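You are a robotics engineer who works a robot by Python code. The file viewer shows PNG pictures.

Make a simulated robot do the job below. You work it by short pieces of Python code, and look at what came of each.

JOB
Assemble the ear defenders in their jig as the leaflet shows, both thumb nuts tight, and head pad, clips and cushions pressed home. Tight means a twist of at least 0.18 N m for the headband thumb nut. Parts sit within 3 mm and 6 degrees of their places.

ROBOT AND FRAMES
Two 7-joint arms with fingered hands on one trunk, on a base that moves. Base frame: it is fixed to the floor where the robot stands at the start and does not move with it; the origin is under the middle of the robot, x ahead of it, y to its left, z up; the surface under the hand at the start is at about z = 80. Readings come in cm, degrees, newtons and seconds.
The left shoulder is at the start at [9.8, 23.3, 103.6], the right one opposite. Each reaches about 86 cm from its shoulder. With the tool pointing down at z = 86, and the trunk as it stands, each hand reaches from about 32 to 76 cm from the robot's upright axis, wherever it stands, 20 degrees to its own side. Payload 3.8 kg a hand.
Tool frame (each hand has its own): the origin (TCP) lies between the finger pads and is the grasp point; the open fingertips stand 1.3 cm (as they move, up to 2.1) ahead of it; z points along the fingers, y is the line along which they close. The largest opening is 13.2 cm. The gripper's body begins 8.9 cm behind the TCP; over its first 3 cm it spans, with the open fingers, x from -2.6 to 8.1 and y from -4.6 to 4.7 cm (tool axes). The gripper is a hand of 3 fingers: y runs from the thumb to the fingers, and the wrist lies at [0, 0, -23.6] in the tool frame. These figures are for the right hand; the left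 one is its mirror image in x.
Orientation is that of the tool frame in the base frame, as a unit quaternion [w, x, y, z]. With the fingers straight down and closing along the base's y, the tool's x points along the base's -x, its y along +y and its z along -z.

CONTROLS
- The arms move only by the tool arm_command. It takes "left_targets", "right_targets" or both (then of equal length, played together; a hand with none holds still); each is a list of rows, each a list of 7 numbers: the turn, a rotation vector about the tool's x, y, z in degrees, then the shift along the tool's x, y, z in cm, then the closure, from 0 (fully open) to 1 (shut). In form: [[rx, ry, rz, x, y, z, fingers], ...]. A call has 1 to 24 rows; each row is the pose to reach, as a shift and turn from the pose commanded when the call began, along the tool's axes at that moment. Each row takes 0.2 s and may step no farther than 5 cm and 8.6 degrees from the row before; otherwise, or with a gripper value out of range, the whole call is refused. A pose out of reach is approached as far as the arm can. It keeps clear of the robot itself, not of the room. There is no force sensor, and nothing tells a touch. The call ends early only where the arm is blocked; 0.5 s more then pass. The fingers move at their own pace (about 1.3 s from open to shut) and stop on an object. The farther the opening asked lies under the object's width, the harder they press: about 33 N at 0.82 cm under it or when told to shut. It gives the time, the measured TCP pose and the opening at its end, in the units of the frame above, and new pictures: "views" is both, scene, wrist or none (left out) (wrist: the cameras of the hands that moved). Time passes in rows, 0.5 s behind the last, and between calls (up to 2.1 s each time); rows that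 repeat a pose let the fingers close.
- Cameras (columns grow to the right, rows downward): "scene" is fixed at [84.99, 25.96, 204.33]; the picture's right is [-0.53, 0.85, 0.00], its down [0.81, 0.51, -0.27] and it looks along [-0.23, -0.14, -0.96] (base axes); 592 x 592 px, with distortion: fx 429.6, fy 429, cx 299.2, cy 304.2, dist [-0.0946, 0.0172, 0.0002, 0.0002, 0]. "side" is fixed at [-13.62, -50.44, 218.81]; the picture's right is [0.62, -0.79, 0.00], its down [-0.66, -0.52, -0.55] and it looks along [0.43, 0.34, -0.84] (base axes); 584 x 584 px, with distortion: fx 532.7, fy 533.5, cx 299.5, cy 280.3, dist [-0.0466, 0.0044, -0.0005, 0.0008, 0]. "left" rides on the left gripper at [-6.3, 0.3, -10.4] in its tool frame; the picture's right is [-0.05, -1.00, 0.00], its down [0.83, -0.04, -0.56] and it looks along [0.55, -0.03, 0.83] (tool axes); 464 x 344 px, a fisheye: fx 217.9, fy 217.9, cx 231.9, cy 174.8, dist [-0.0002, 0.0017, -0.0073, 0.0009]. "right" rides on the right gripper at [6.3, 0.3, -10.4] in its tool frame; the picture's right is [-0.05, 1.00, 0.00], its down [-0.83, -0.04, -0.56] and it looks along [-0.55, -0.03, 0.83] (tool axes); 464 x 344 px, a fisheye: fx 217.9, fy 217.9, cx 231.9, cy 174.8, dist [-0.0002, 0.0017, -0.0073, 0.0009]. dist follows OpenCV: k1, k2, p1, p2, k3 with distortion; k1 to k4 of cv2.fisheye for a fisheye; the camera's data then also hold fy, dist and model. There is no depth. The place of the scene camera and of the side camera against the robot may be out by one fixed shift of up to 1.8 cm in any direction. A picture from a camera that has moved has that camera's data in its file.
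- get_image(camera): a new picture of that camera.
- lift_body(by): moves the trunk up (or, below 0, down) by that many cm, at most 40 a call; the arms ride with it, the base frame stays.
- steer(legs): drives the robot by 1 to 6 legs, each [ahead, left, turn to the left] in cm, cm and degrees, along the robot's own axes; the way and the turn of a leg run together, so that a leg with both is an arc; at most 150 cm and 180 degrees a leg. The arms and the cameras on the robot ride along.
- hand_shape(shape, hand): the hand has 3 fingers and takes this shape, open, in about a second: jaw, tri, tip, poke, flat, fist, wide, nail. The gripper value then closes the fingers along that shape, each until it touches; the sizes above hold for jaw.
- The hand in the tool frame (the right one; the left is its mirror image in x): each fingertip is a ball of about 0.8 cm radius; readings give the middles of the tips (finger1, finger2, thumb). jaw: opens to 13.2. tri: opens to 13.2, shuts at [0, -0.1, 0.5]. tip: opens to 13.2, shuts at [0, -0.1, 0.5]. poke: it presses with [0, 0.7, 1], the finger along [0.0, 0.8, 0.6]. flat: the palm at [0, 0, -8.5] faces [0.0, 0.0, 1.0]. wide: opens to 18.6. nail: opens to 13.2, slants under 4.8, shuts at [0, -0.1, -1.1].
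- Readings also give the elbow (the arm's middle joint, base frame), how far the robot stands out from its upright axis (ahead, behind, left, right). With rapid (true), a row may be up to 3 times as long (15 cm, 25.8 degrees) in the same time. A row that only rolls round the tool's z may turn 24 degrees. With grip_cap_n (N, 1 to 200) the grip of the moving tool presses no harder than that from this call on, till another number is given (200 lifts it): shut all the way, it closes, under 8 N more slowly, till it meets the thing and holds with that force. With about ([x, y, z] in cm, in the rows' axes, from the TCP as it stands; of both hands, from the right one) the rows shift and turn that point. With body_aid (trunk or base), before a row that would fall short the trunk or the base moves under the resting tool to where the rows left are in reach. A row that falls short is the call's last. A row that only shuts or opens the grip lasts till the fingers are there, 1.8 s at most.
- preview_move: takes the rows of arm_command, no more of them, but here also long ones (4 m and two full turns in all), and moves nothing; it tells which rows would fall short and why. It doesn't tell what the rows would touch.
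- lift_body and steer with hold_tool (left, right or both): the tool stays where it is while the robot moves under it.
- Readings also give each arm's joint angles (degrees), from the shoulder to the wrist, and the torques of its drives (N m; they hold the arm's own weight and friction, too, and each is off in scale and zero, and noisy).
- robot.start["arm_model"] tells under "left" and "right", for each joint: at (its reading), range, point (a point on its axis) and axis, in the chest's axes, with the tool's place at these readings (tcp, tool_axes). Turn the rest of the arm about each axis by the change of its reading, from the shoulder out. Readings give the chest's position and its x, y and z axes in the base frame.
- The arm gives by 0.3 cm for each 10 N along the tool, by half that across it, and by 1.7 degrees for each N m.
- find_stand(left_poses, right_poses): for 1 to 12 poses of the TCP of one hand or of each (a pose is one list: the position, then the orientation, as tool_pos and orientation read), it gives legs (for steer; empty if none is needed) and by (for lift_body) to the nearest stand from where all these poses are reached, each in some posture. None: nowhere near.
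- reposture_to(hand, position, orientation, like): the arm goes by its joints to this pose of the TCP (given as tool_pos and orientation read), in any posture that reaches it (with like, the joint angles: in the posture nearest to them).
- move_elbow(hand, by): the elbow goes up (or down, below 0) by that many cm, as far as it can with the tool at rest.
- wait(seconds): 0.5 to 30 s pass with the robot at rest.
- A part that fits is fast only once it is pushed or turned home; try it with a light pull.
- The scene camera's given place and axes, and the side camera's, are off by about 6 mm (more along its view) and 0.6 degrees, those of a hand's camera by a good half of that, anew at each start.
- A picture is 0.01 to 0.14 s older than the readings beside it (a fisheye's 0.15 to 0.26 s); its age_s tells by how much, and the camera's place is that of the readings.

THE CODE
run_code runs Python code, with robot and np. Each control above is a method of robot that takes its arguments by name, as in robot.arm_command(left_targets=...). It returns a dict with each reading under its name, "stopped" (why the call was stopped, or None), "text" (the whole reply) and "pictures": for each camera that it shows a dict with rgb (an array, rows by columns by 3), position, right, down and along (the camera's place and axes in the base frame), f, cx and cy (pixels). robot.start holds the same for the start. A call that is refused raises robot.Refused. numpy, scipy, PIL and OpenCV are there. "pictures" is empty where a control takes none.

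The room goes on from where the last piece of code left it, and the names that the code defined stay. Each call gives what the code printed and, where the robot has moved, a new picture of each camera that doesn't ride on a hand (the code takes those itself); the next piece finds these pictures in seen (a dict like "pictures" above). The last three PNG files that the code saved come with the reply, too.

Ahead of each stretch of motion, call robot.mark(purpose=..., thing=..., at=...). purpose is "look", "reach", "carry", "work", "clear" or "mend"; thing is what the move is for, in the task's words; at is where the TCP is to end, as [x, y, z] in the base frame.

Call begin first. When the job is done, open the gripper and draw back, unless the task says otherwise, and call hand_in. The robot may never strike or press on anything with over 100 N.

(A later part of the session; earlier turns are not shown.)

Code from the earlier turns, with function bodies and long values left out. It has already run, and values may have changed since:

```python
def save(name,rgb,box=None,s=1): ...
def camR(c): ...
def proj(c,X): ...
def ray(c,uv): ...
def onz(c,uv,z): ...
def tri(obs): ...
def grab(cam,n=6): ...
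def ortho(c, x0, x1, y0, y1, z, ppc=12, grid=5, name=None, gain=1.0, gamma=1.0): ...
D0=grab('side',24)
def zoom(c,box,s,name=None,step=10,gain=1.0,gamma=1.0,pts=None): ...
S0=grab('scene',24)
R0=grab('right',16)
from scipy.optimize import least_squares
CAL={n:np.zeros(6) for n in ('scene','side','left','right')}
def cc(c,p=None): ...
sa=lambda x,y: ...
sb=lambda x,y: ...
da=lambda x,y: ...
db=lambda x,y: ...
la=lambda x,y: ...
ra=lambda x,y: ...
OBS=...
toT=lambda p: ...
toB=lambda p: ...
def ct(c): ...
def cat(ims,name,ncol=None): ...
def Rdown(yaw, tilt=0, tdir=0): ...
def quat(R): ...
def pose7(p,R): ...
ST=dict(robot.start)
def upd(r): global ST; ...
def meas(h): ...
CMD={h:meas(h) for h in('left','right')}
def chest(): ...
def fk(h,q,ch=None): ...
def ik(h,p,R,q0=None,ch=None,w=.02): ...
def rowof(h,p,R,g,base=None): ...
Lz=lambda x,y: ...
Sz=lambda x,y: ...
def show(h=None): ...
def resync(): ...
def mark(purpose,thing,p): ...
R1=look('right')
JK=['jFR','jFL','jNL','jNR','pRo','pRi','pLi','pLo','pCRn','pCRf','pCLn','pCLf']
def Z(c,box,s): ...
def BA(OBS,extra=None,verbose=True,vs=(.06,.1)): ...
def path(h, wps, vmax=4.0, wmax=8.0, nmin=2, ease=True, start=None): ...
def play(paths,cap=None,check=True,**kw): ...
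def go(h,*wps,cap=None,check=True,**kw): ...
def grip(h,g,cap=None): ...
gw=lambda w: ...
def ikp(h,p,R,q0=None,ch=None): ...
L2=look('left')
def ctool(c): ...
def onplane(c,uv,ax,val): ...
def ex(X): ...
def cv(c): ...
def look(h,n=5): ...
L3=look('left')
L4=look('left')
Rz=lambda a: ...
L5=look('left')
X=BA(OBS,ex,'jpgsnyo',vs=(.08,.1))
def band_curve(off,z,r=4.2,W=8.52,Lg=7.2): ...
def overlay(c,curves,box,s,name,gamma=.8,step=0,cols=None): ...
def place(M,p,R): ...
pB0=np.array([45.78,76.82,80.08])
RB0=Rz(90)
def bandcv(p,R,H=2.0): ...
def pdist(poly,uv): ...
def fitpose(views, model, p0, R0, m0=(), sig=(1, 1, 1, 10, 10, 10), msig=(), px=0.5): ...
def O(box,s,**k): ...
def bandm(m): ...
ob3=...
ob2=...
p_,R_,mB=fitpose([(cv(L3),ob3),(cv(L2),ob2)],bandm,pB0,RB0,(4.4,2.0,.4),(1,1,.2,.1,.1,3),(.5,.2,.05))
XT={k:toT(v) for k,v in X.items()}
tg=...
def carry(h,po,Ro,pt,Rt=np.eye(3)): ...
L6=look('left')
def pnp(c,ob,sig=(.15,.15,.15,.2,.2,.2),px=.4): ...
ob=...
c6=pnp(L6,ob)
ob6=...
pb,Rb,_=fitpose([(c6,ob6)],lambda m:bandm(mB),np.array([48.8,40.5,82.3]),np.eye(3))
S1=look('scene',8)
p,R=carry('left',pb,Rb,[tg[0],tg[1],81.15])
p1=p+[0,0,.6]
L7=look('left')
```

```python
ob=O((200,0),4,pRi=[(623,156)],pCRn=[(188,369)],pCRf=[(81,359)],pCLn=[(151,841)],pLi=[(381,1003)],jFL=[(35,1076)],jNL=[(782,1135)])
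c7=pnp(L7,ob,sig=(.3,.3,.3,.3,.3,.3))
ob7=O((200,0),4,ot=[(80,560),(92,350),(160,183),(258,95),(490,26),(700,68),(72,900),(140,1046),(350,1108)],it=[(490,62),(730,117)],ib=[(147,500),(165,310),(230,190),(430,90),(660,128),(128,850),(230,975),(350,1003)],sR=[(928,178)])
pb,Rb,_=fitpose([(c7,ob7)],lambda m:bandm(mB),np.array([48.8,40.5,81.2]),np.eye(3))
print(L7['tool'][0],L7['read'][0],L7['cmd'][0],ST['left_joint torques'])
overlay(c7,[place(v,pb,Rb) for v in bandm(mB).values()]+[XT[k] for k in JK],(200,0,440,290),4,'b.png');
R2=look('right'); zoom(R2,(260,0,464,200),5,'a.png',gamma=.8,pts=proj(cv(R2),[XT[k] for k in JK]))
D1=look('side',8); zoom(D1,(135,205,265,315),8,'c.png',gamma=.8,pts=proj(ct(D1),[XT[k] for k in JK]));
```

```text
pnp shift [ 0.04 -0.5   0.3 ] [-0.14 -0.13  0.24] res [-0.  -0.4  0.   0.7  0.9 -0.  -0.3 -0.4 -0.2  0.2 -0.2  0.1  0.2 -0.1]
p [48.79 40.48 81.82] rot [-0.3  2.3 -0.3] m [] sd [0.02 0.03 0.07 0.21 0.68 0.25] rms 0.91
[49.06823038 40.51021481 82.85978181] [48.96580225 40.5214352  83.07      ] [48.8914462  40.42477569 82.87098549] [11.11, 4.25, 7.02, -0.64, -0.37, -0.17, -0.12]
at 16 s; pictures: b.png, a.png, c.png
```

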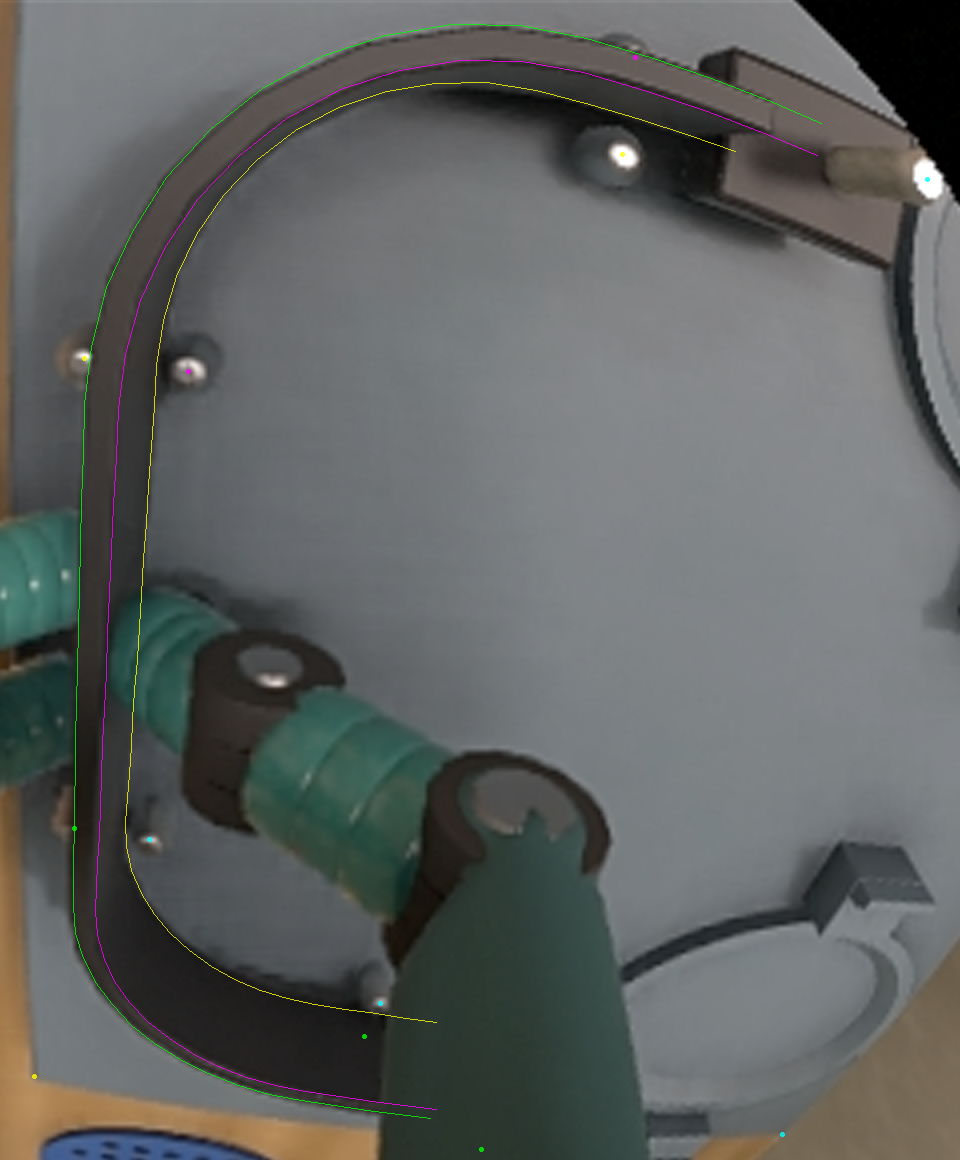

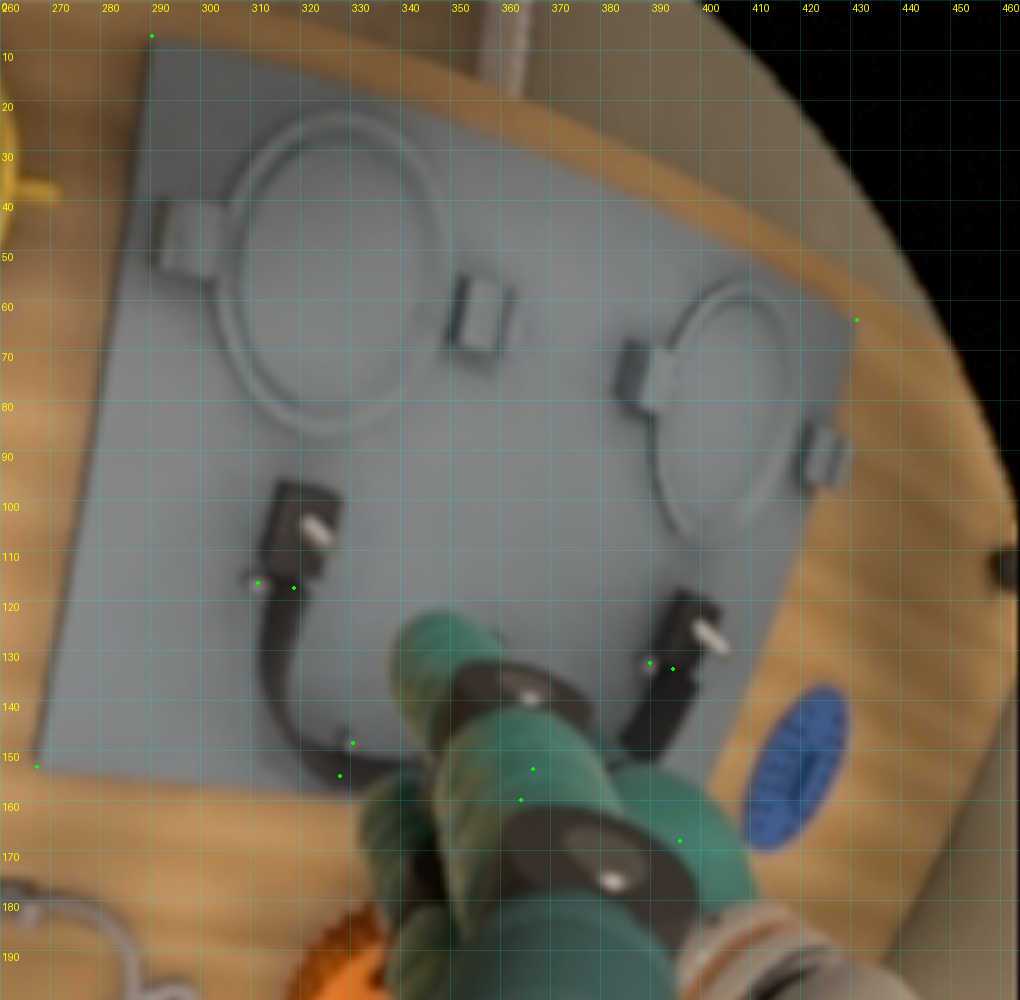

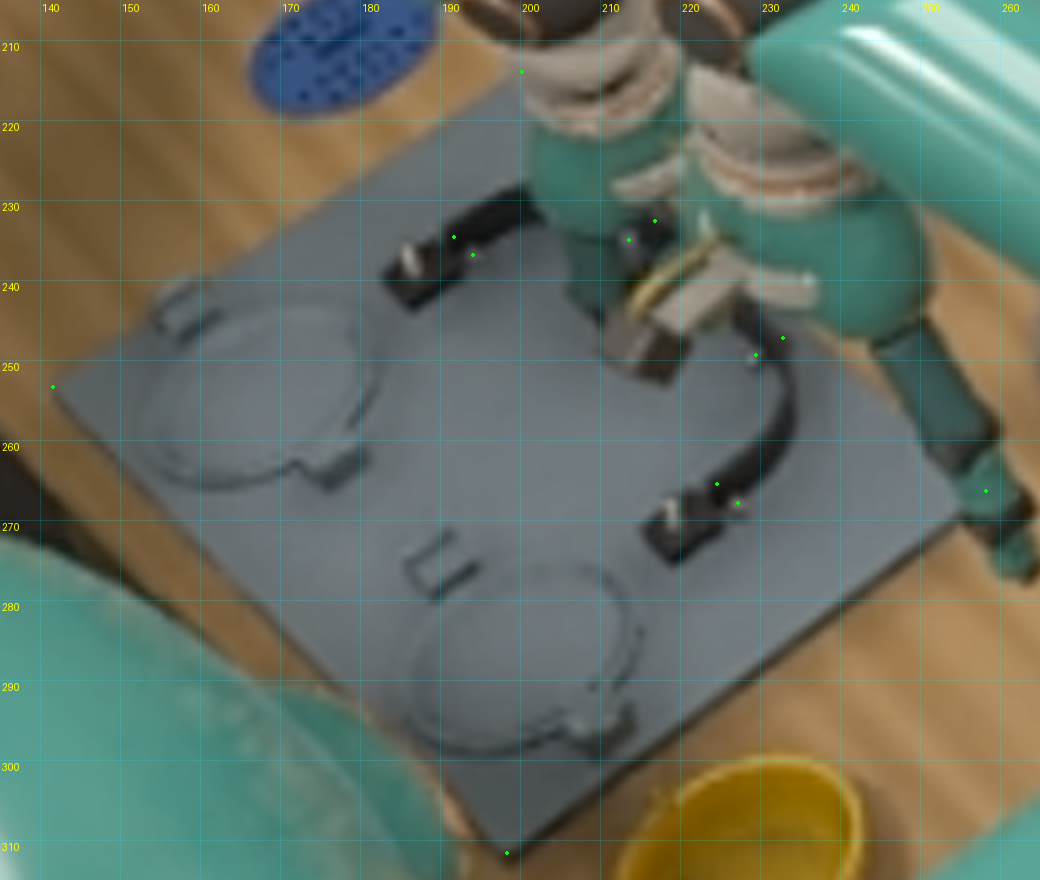

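```python
r2=pnp(R2,O((260,0),5,jNR=[(152,40)],jNL=[(857,321)],jFR=[(37,768)],pRo=[(256,584)],pLi=[(651,665)]))
S2=look('scene',8)
print(tri([(c7,np.array((432,44.5))),(r2,np.array((325.2,107.8))),(ct(D1),np.array((219,267.9)))]))
print(tri([(r2,np.array((404.8,129.4))),(ct(D1),np.array((186,236)))]))
zoom(L7,(280,0,464,90),8,'a.png',gamma=.55,step=0)
zoom(L7,(200,170,330,290),8,'b.png',gamma=.55,step=0);
zoom(L3,(280,0,464,90),8,'c.png',gamma=.55,step=0)
```

```text
pnp shift [-0.05  0.01  0.04] [ 0.03 -0.05 -0.03] res [-0.1 -0.4 -0.1  0.1  0.   0.1  0.3  0.1 -0.2 -0.1]
(array([40.40847321, 31.84899715, 84.65158677]), [array([-1.7, -2. ]), array([-1. , -1.3]), array([-0.4, -0.8])])
(array([40.42864342, 48.01427197, 85.56554427]), [array([-0.3, -1.7]), array([ 0.4, -0.8])])
at 16 s; pictures: a.png, b.png, c.png
```

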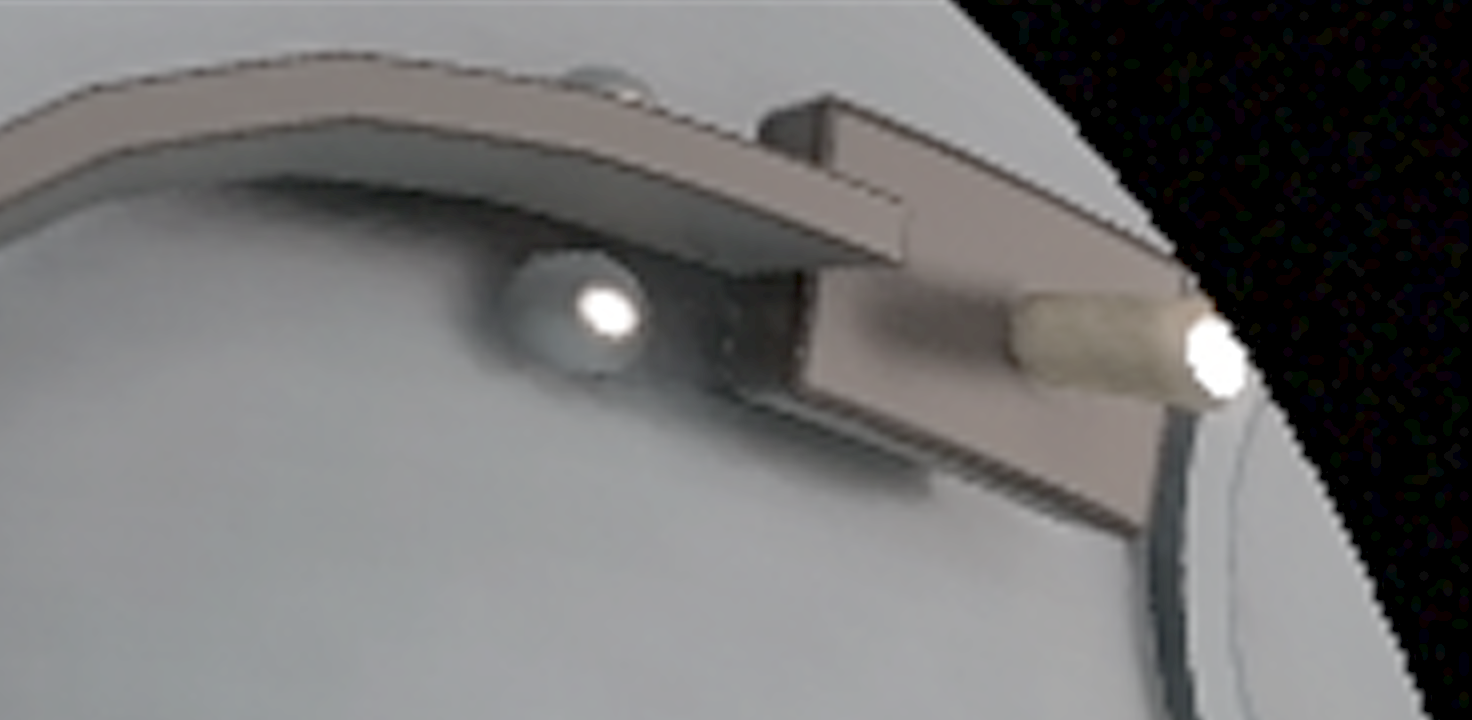

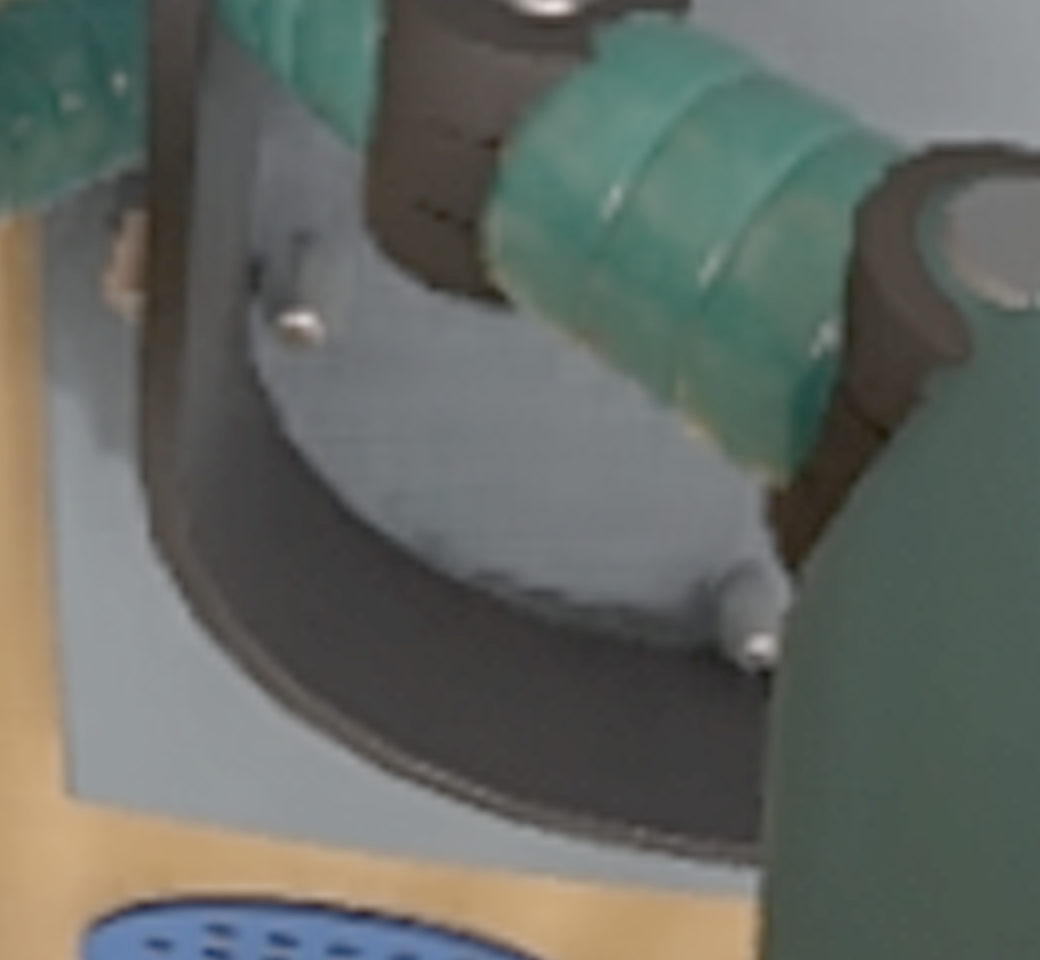

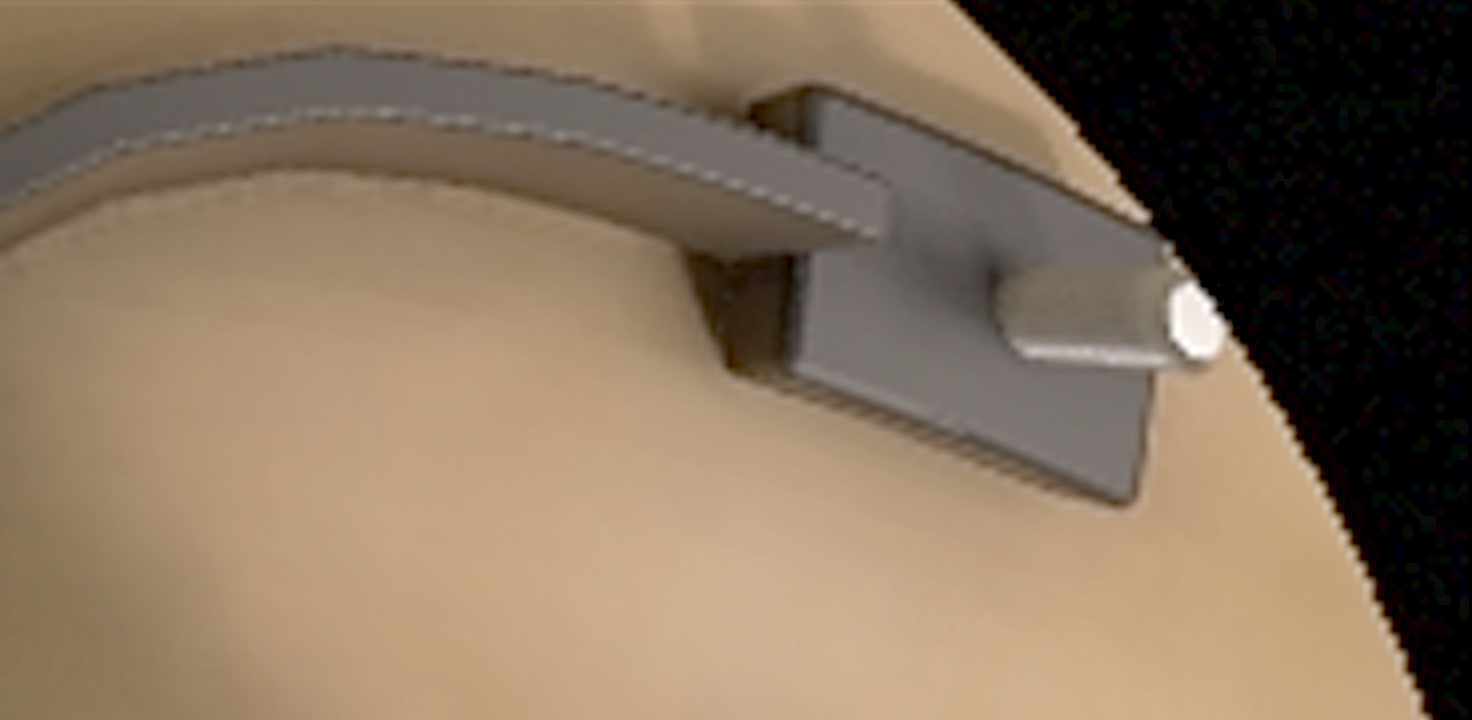

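```python
r=robot.get_image(camera='left'); print(r['text'],r['taken'])
L7b=look('left')
print(L7b['tool'][0],L7['tool'][0],np.abs(L7b['rgb'].astype(int)-L7['rgb']).mean(),ST['t'])
d=np.clip(128+4*(L7b['rgb'].astype(int)-L7['rgb']),0,255).astype(np.uint8); save('a.png',d,None,2)
```

```text
taken 
[49.06823038 40.51021481 82.85978181] [49.06823038 40.51021481 82.85978181] 0.7064914127238706 15.5
at 16 s; pictures: a.png
```

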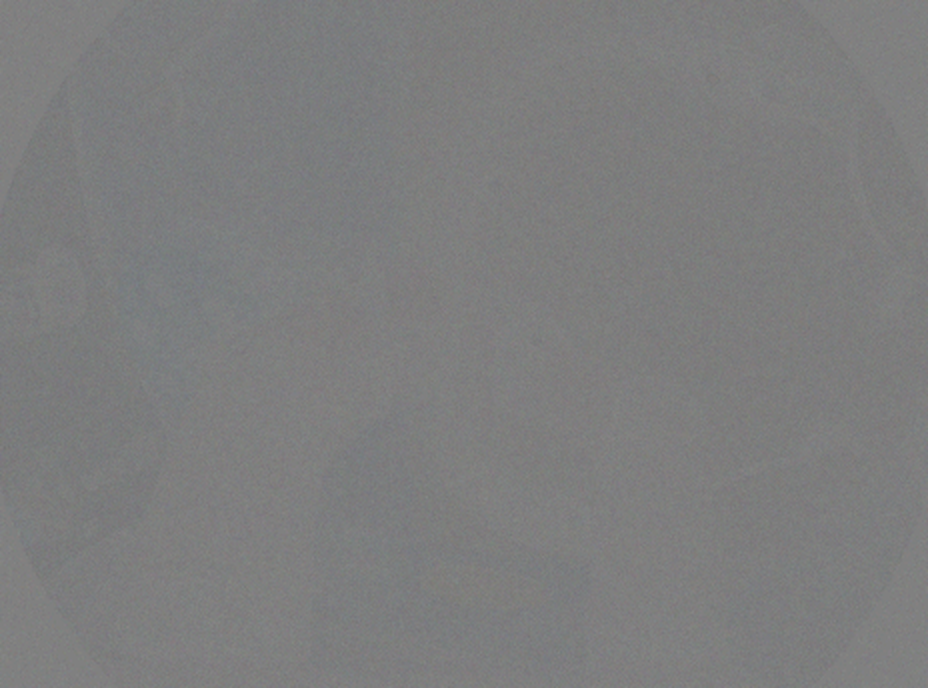

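```python
mark('carry','headband',(48.95,40.45,82.6))
r=upd(robot.wait(seconds=0.5)); show('left'); print(ST['t'],ST['left_joint torques'])
L7b=look('left')
print(L7b['tool'][0],L7['tool'][0],np.abs(L7b['rgb'].astype(int)-L7['rgb']).mean(),L7b['age_s'],L7['age_s'],L6['age_s'],L5['age_s'])
d=np.clip(128+4*(L7b['rgb'].astype(int)-L7['rgb']),0,255).astype(np.uint8); save('a.png',d,None,2)
```

```text
left p [48.97 40.52 83.07] dev [0.07 0.1  0.2 ] [-0.2 -0.   0. ] w 0.2 elb [ 30.  65. 114.] q [97.6, 63.0, -85.0, 113.7, -104.4, 71.1, -112.0]
16.0 [11.4, 4.42, 6.41, -0.26, -0.17, -0.07, -0.11]
[49.06453802 40.51893758 82.85868088] [49.06823038 40.51021481 82.85978181] 6.122635993049987 0.223 0.244 0.225 0.238
at 16 s; pictures: scene, side, a.png
```

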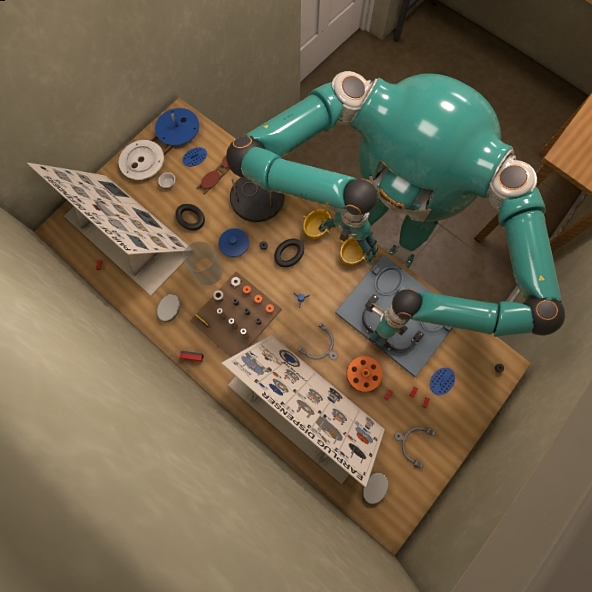

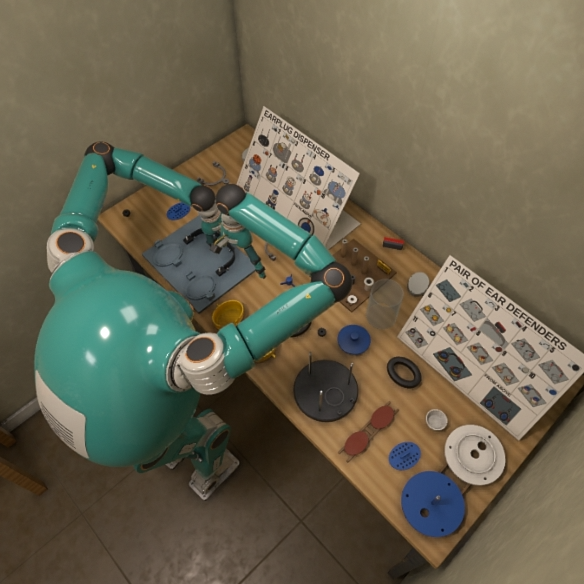

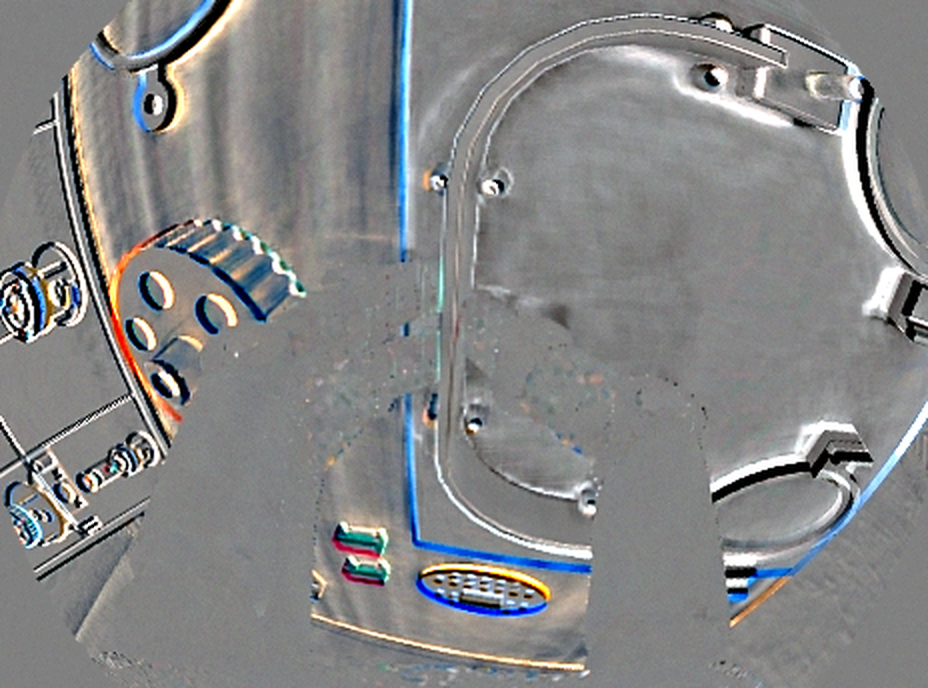

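```python
zoom(L7b,(200,0,440,290),4,'a.png',gamma=.7)
zoom(L7b,(50,0,290,310),4,'b.png',gamma=.7)
zoom(L4,(240,120,464,320),5,'c.png',gamma=.7);
```

```text
at 16 s; pictures: a.png, b.png, c.png
```

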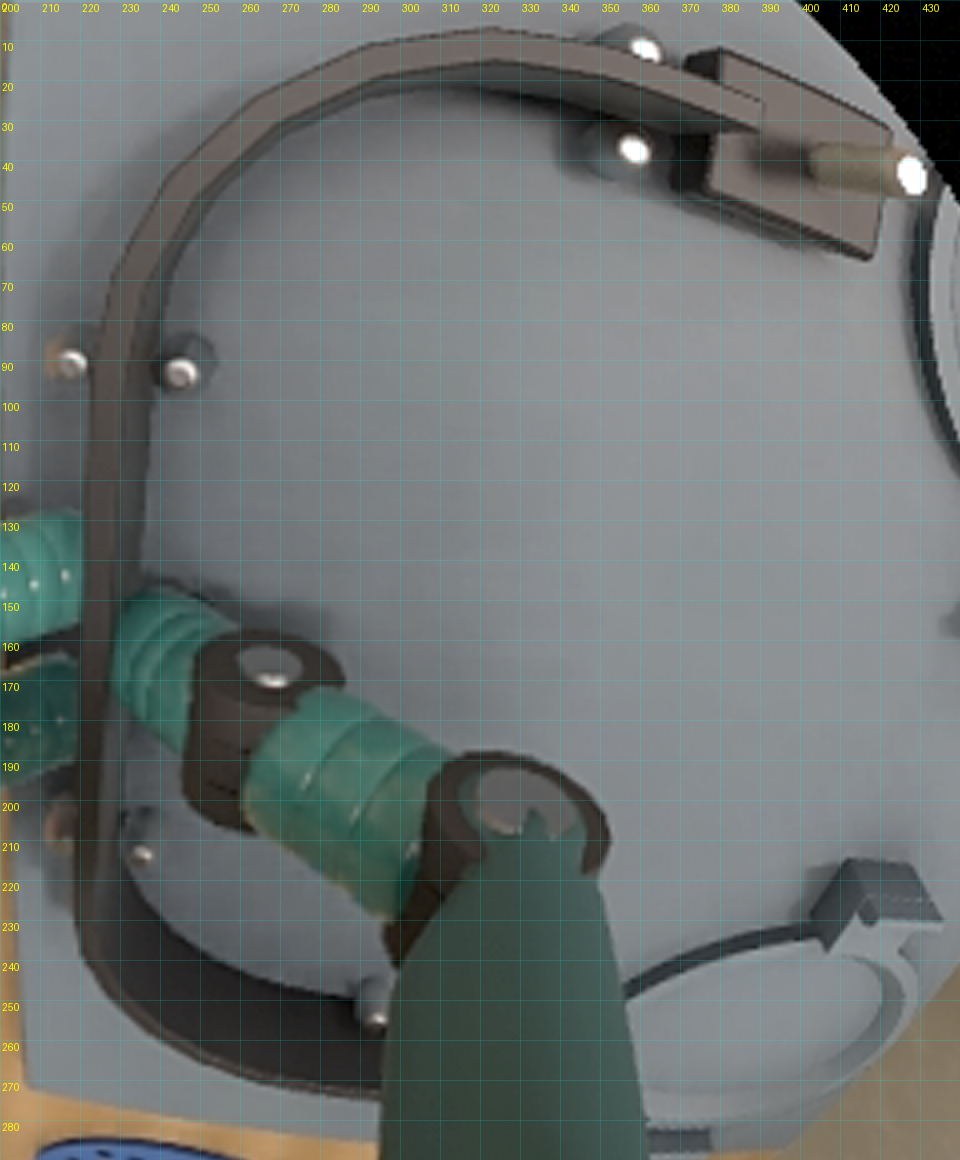

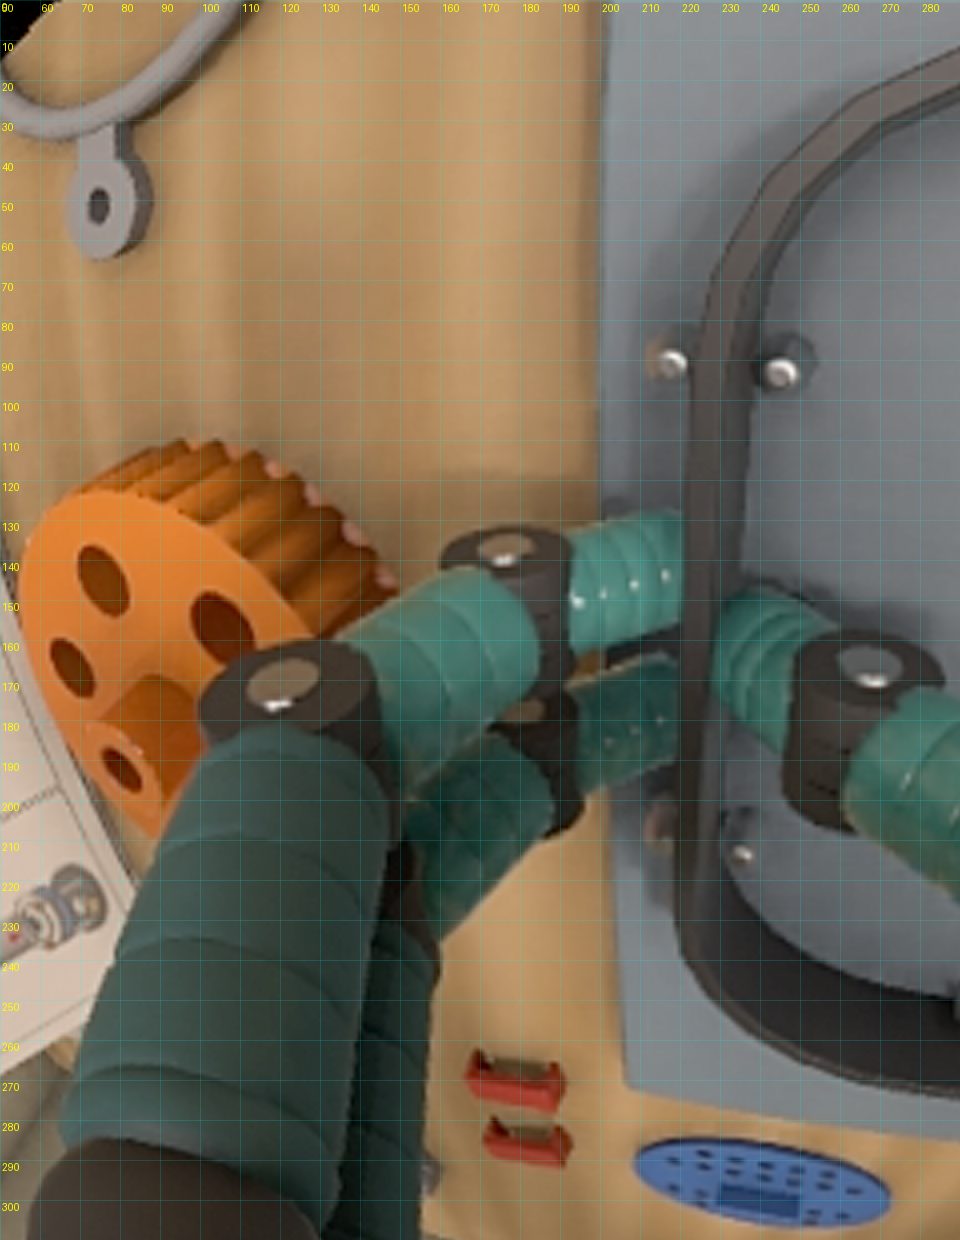

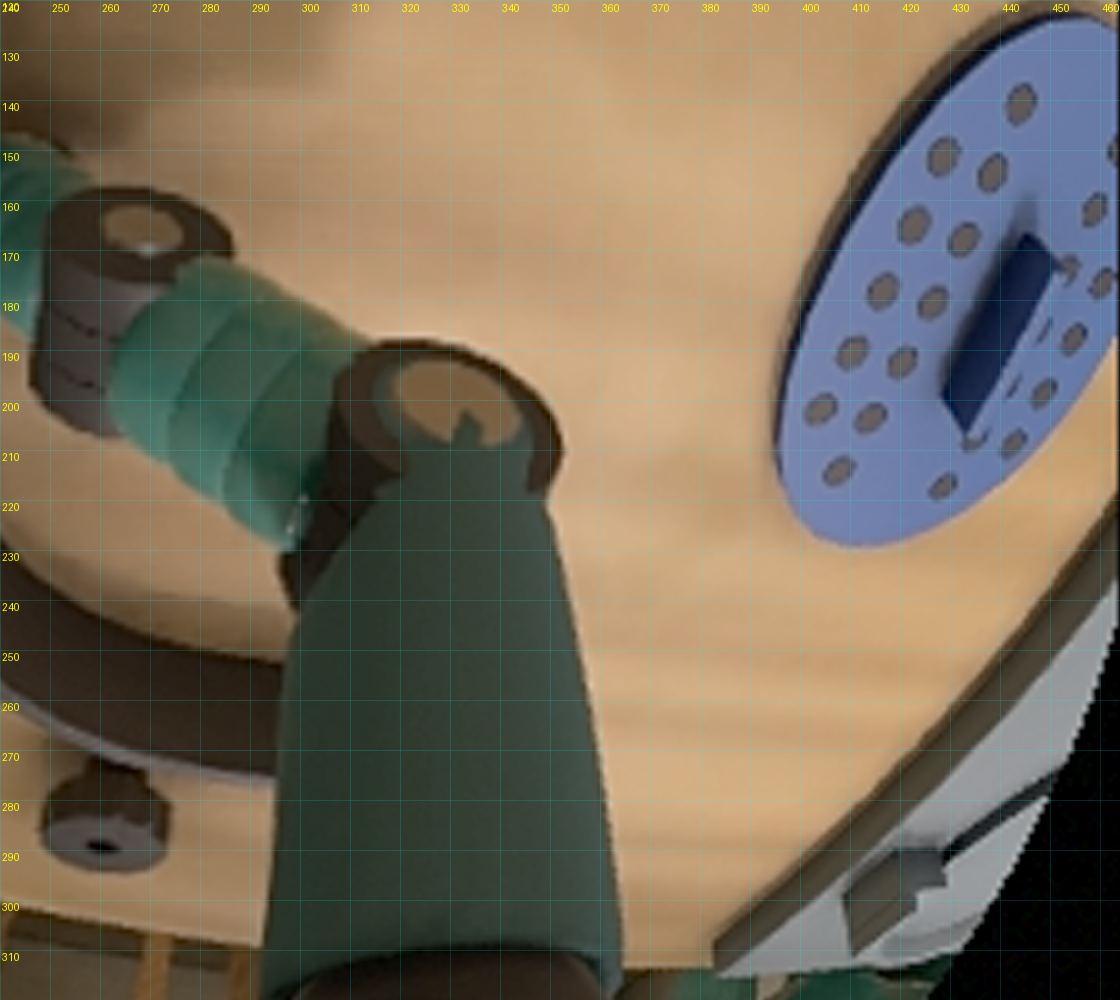

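```python
for c in (L2,L5,L6): c['loose']=6
for k,uv in O((200,0),4,pRi=[(634,149)],pRo=[(645,50)],pCRn=[(180,373)],pCRf=[(71,363)],pCLn=[(141,854)],pLi=[(378,1018)],jFL=[(27,1087)],jNL=[(782,1148)])+O((50,0),4,yR=[(99,206)],oh=[(121,770)],g4=[(674,1161)],g1=[(674,1187)],g2=[(854,1191)],g3=[(841,1216)]): OBS[k].append((L7b,uv))
def BA(OBS,extra=None,verbose=True,vs=(.08,.1)):
    names=list(CAL); keys=[k for k in OBS if len(OBS[k])>1]
    X0=np.array([X[k] if k in X else tri([(cc(c),np.array(uv)) for c,uv in OBS[k]])[0] for k in keys])
    sig={'scene':[1.2,1.2,1.5,.6,.6,.6],'side':[1.2,1.2,1.5,.6,.6,.6],'left':[.3]*3+[.35]*3,'right':[.3]*3+[.35]*3}
    views={}
    for i,k in enumerate(keys):
        for c,uv in OBS[k]: views.setdefault(id(c),[c,[],[]]); views[id(c)][1].append(i); views[id(c)][2].append(uv)
    V=list(views.values()); n0=24+6*len(V); sv=np.array([vs[0]]*3+[vs[1]]*3)
    def f(x):
        cal={n:x[6*i:6*i+6] for i,n in enumerate(names)}; X=x[n0:].reshape(-1,3); r=[]
        for j,(c,ii,uv) in enumerate(V):
            e=x[24+6*j:30+6*j]; hand=c['name'] in CMD
            r.append(((proj(cc(c,cal[c['name']]+(e if hand else 0)),X[ii])-np.array(uv))/c.get('sig',.35)).ravel()); r.append(e/sv/c.get('loose',1))
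        for n in names: r.append(cal[n]/sig[n])
        if extra: r.append(np.array(extra(dict(zip(keys,X)))))
        return np.concatenate(r)
    s=least_squares(f,np.r_[np.concatenate([CAL[n] for n in names]),np.zeros(6*len(V)),X0.ravel()],loss='soft_l1',f_scale=2)
    for i,n in enumerate(names): CAL[n]=s.x[6*i:6*i+6]
    Xn=dict(zip(keys,s.x[n0:].reshape(-1,3)))
    cov=np.sqrt(np.diag(np.linalg.inv(s.jac.T@s.jac)))
    for i,n in enumerate(names): print(n,CAL[n].round(2),cov[6*i:6*i+6].round(2))
    for j,(c,ii,uv) in enumerate(V):
        if c['name'] in CMD: c['e']=s.x[24+6*j:30+6*j]; print('  view',c['name'],len(ii),c['e'].round(2),'loose' if 'loose' in c else '')
    for k in keys:
        if verbose is True or (verbose and k[0] in verbose): print(k,toT(Xn[k]).round(2),'max res',max(np.abs(proj(cc(c,CAL[c['name']]+c.get('e',0)),Xn[k])-uv).max() for c,uv in OBS[k]).round(1))
    return Xn
X=BA(OBS,ex,'jpgsny'); XT={k:toT(v) for k,v in X.items()}
ob7=O((200,0),4,ot=[(83,560),(94,350),(165,180),(258,97),(490,28),(700,76),(74,900),(140,1034),(350,1095)],it=[(490,62),(730,122)],ib=[(145,500),(163,310),(230,180),(430,86),(660,124),(123,850),(230,970),(350,999)],sR=[(911,176)])
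p_,R_,mB=fitpose([(cv(L3),ob3),(cv(L2),ob2)],bandm,pB0,RB0,(4.4,2.0,.4),(1,1,.2,.1,.1,3),(.5,.2,.05))
pb,Rb,_=fitpose([(cv(L7b),ob7)],lambda m:bandm(mB),np.array([48.8,40.5,81.2]),np.eye(3))
```

```text
scene [-0.97  0.09 -0.35 -0.71  0.25  0.15] [0.37 0.48 0.3  0.21 0.17 0.14]
side [ 1.1   0.49  0.67  0.36 -0.11  0.05] [0.57 0.58 0.46 0.2  0.2  0.15]
left [ 0.37 -0.01  0.22 -0.3  -0.1   0.28] [0.08 0.14 0.17 0.1  0.12 0.12]
right [ 0.31  0.21 -0.22 -0.69  0.12 -0.1 ] [0.14 0.18 0.2  0.2  0.15 0.14]
  view left 19 [ 0.11  0.04  0.03 -0.    0.09 -0.03] 
  view left 20 [-0.08 -0.1   0.01  0.07 -0.04  0.06] 
  view right 9 [ 0.01 -0.01  0.03 -0.01 -0.02  0.02] 
  view right 12 [ 0.01  0.02 -0.04 -0.03  0.03 -0.02] 
  view left 11 [ 0.18  0.03 -0.21 -0.44 -0.14  0.18] loose
  view left 11 [-0.08  0.44  0.13 -0.21  0.3  -0.37] loose
  view left 7 [ 0.06  0.02  0.06  0.08 -0.32 -0.16] loose
  view left 14 [ 0.01  0.01 -0.02 -0.06 -0.03 -0.03] 
  view left 6 [-0.01  0.02 -0.01 -0.01 -0.02  0.04] 
jFR [50.97 25.91 81.26] max res 0.3
jFL [50.98 55.6  81.25] max res 0.7
jNL [27.24 55.58 81.28] max res 1.0
jNR [27.3  25.84 81.27] max res 0.5
nut2 [33.07 73.39 81.88] max res 0.7
nut1 [48.98 -4.14 81.7 ] max res 0.4
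pRo [43.22 31.6  82.2 ] max res 0.3
pRi [43.21 32.91 82.15] max res 0.5
pLi [43.2  48.51 82.19] max res 0.3
pLo [43.21 49.84 82.18] max res 0.3
pCRn [48.3  36.65 82.23] max res 0.3
pCRf [49.7  36.64 82.22] max res 0.6
pCLn [48.3  44.78 82.22] max res 0.3
pCLf [49.66 44.79 82.2 ] max res 0.1
st1 [73.36 10.68 88.4 ] max res 0.4
st2 [73.4   6.2  88.31] max res 0.3
st3 [73.43  1.79 88.42] max res 0.2
g1 [49.79 63.82 80.54] max res 0.2
g2 [43.8  61.45 80.53] max res 0.2
g3 [43.8  63.82 80.54] max res 0.3
g4 [49.79 61.44 80.55] max res 0.2
studN [37.43 68.73 83.1 ] max res 0.9
yR [61.4  33.7  80.64] max res 0.5
studF [54.48 68.69 83.09] max res 0.8
p [45.89 76.91 80.22] rot [-0.  -0.   0.2] m [4.49 2.18 0.38] sd [0.02 0.02 0.03 0.1  0.09 0.19 0.07 0.05 0.02] rms 0.66
p [48.97 40.72 81.47] rot [-0.4 -0.3 -0.2] m [] sd [0.02 0.03 0.07 0.19 0.66 0.22] rms 0.53
at 16 s; pictures: none, as the robot has not moved
```

```python
def path_settle(h,wps,settle=2,**kw):
    P_=path(h,list(wps),**kw); return P_+[P_[-1]]*settle
def go(h,*wps,cap=None,check=True,settle=0,**kw):
    r=play({h:path_settle(h,wps,settle,**kw)},cap=cap,check=check); show(h); return r
mark('clear','headband',(46,52,100))
p,R=CMD['left']
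go('left',(p-[0,0,.1],R,gw(1.0),.1),(p-[0,0,.1],R,gw(2.0),.1),nmin=2,ease=False)
go('left',(p+[0,0,4],R,gw(2.2),2.5),((46,50,97),Rdown(-50),gw(3)),settle=2)
L8=look('left');S2=look('scene',8)
overlay(cv(L8),[place(v,[48.99,40.715,81.26],np.eye(3)) for v in bandm(mB).values()]+[XT[k] for k in JK],(0,0,464,344),2.8,'a.png');
ims=[zoom(S0,(172,340,212,372),14,gamma=.7),zoom(D0,(374,228,414,260),14,gamma=.7),zoom(R0,(200,260,240,292),14,gamma=.7),zoom(R1,(140,250,180,282),14,gamma=.7),zoom(S0,(385,545,425,577),14,gamma=.6),zoom(D0,(225,95,265,127),14,gamma=.6)]
cat(ims,'b.png',3)
```

```text
left p [49.06 40.57 83.02] dev [0.17 0.14 0.25] [-0.4 -0.2 -0. ] w 2.45 elb [ 30.  65. 114.] q [97.6, 62.9, -85.0, 113.5, -104.5, 71.0, -112.1]
left p [46.15 49.97 96.95] dev [ 0.15 -0.03 -0.05] [-0.  -0.3 -0.1] w 3.09 elb [ 23.  69. 121.] q [107.8, 80.1, -77.3, 109.3, -77.2, 87.7, -94.8]
at 20 s; pictures: scene, side, a.png, b.png
```

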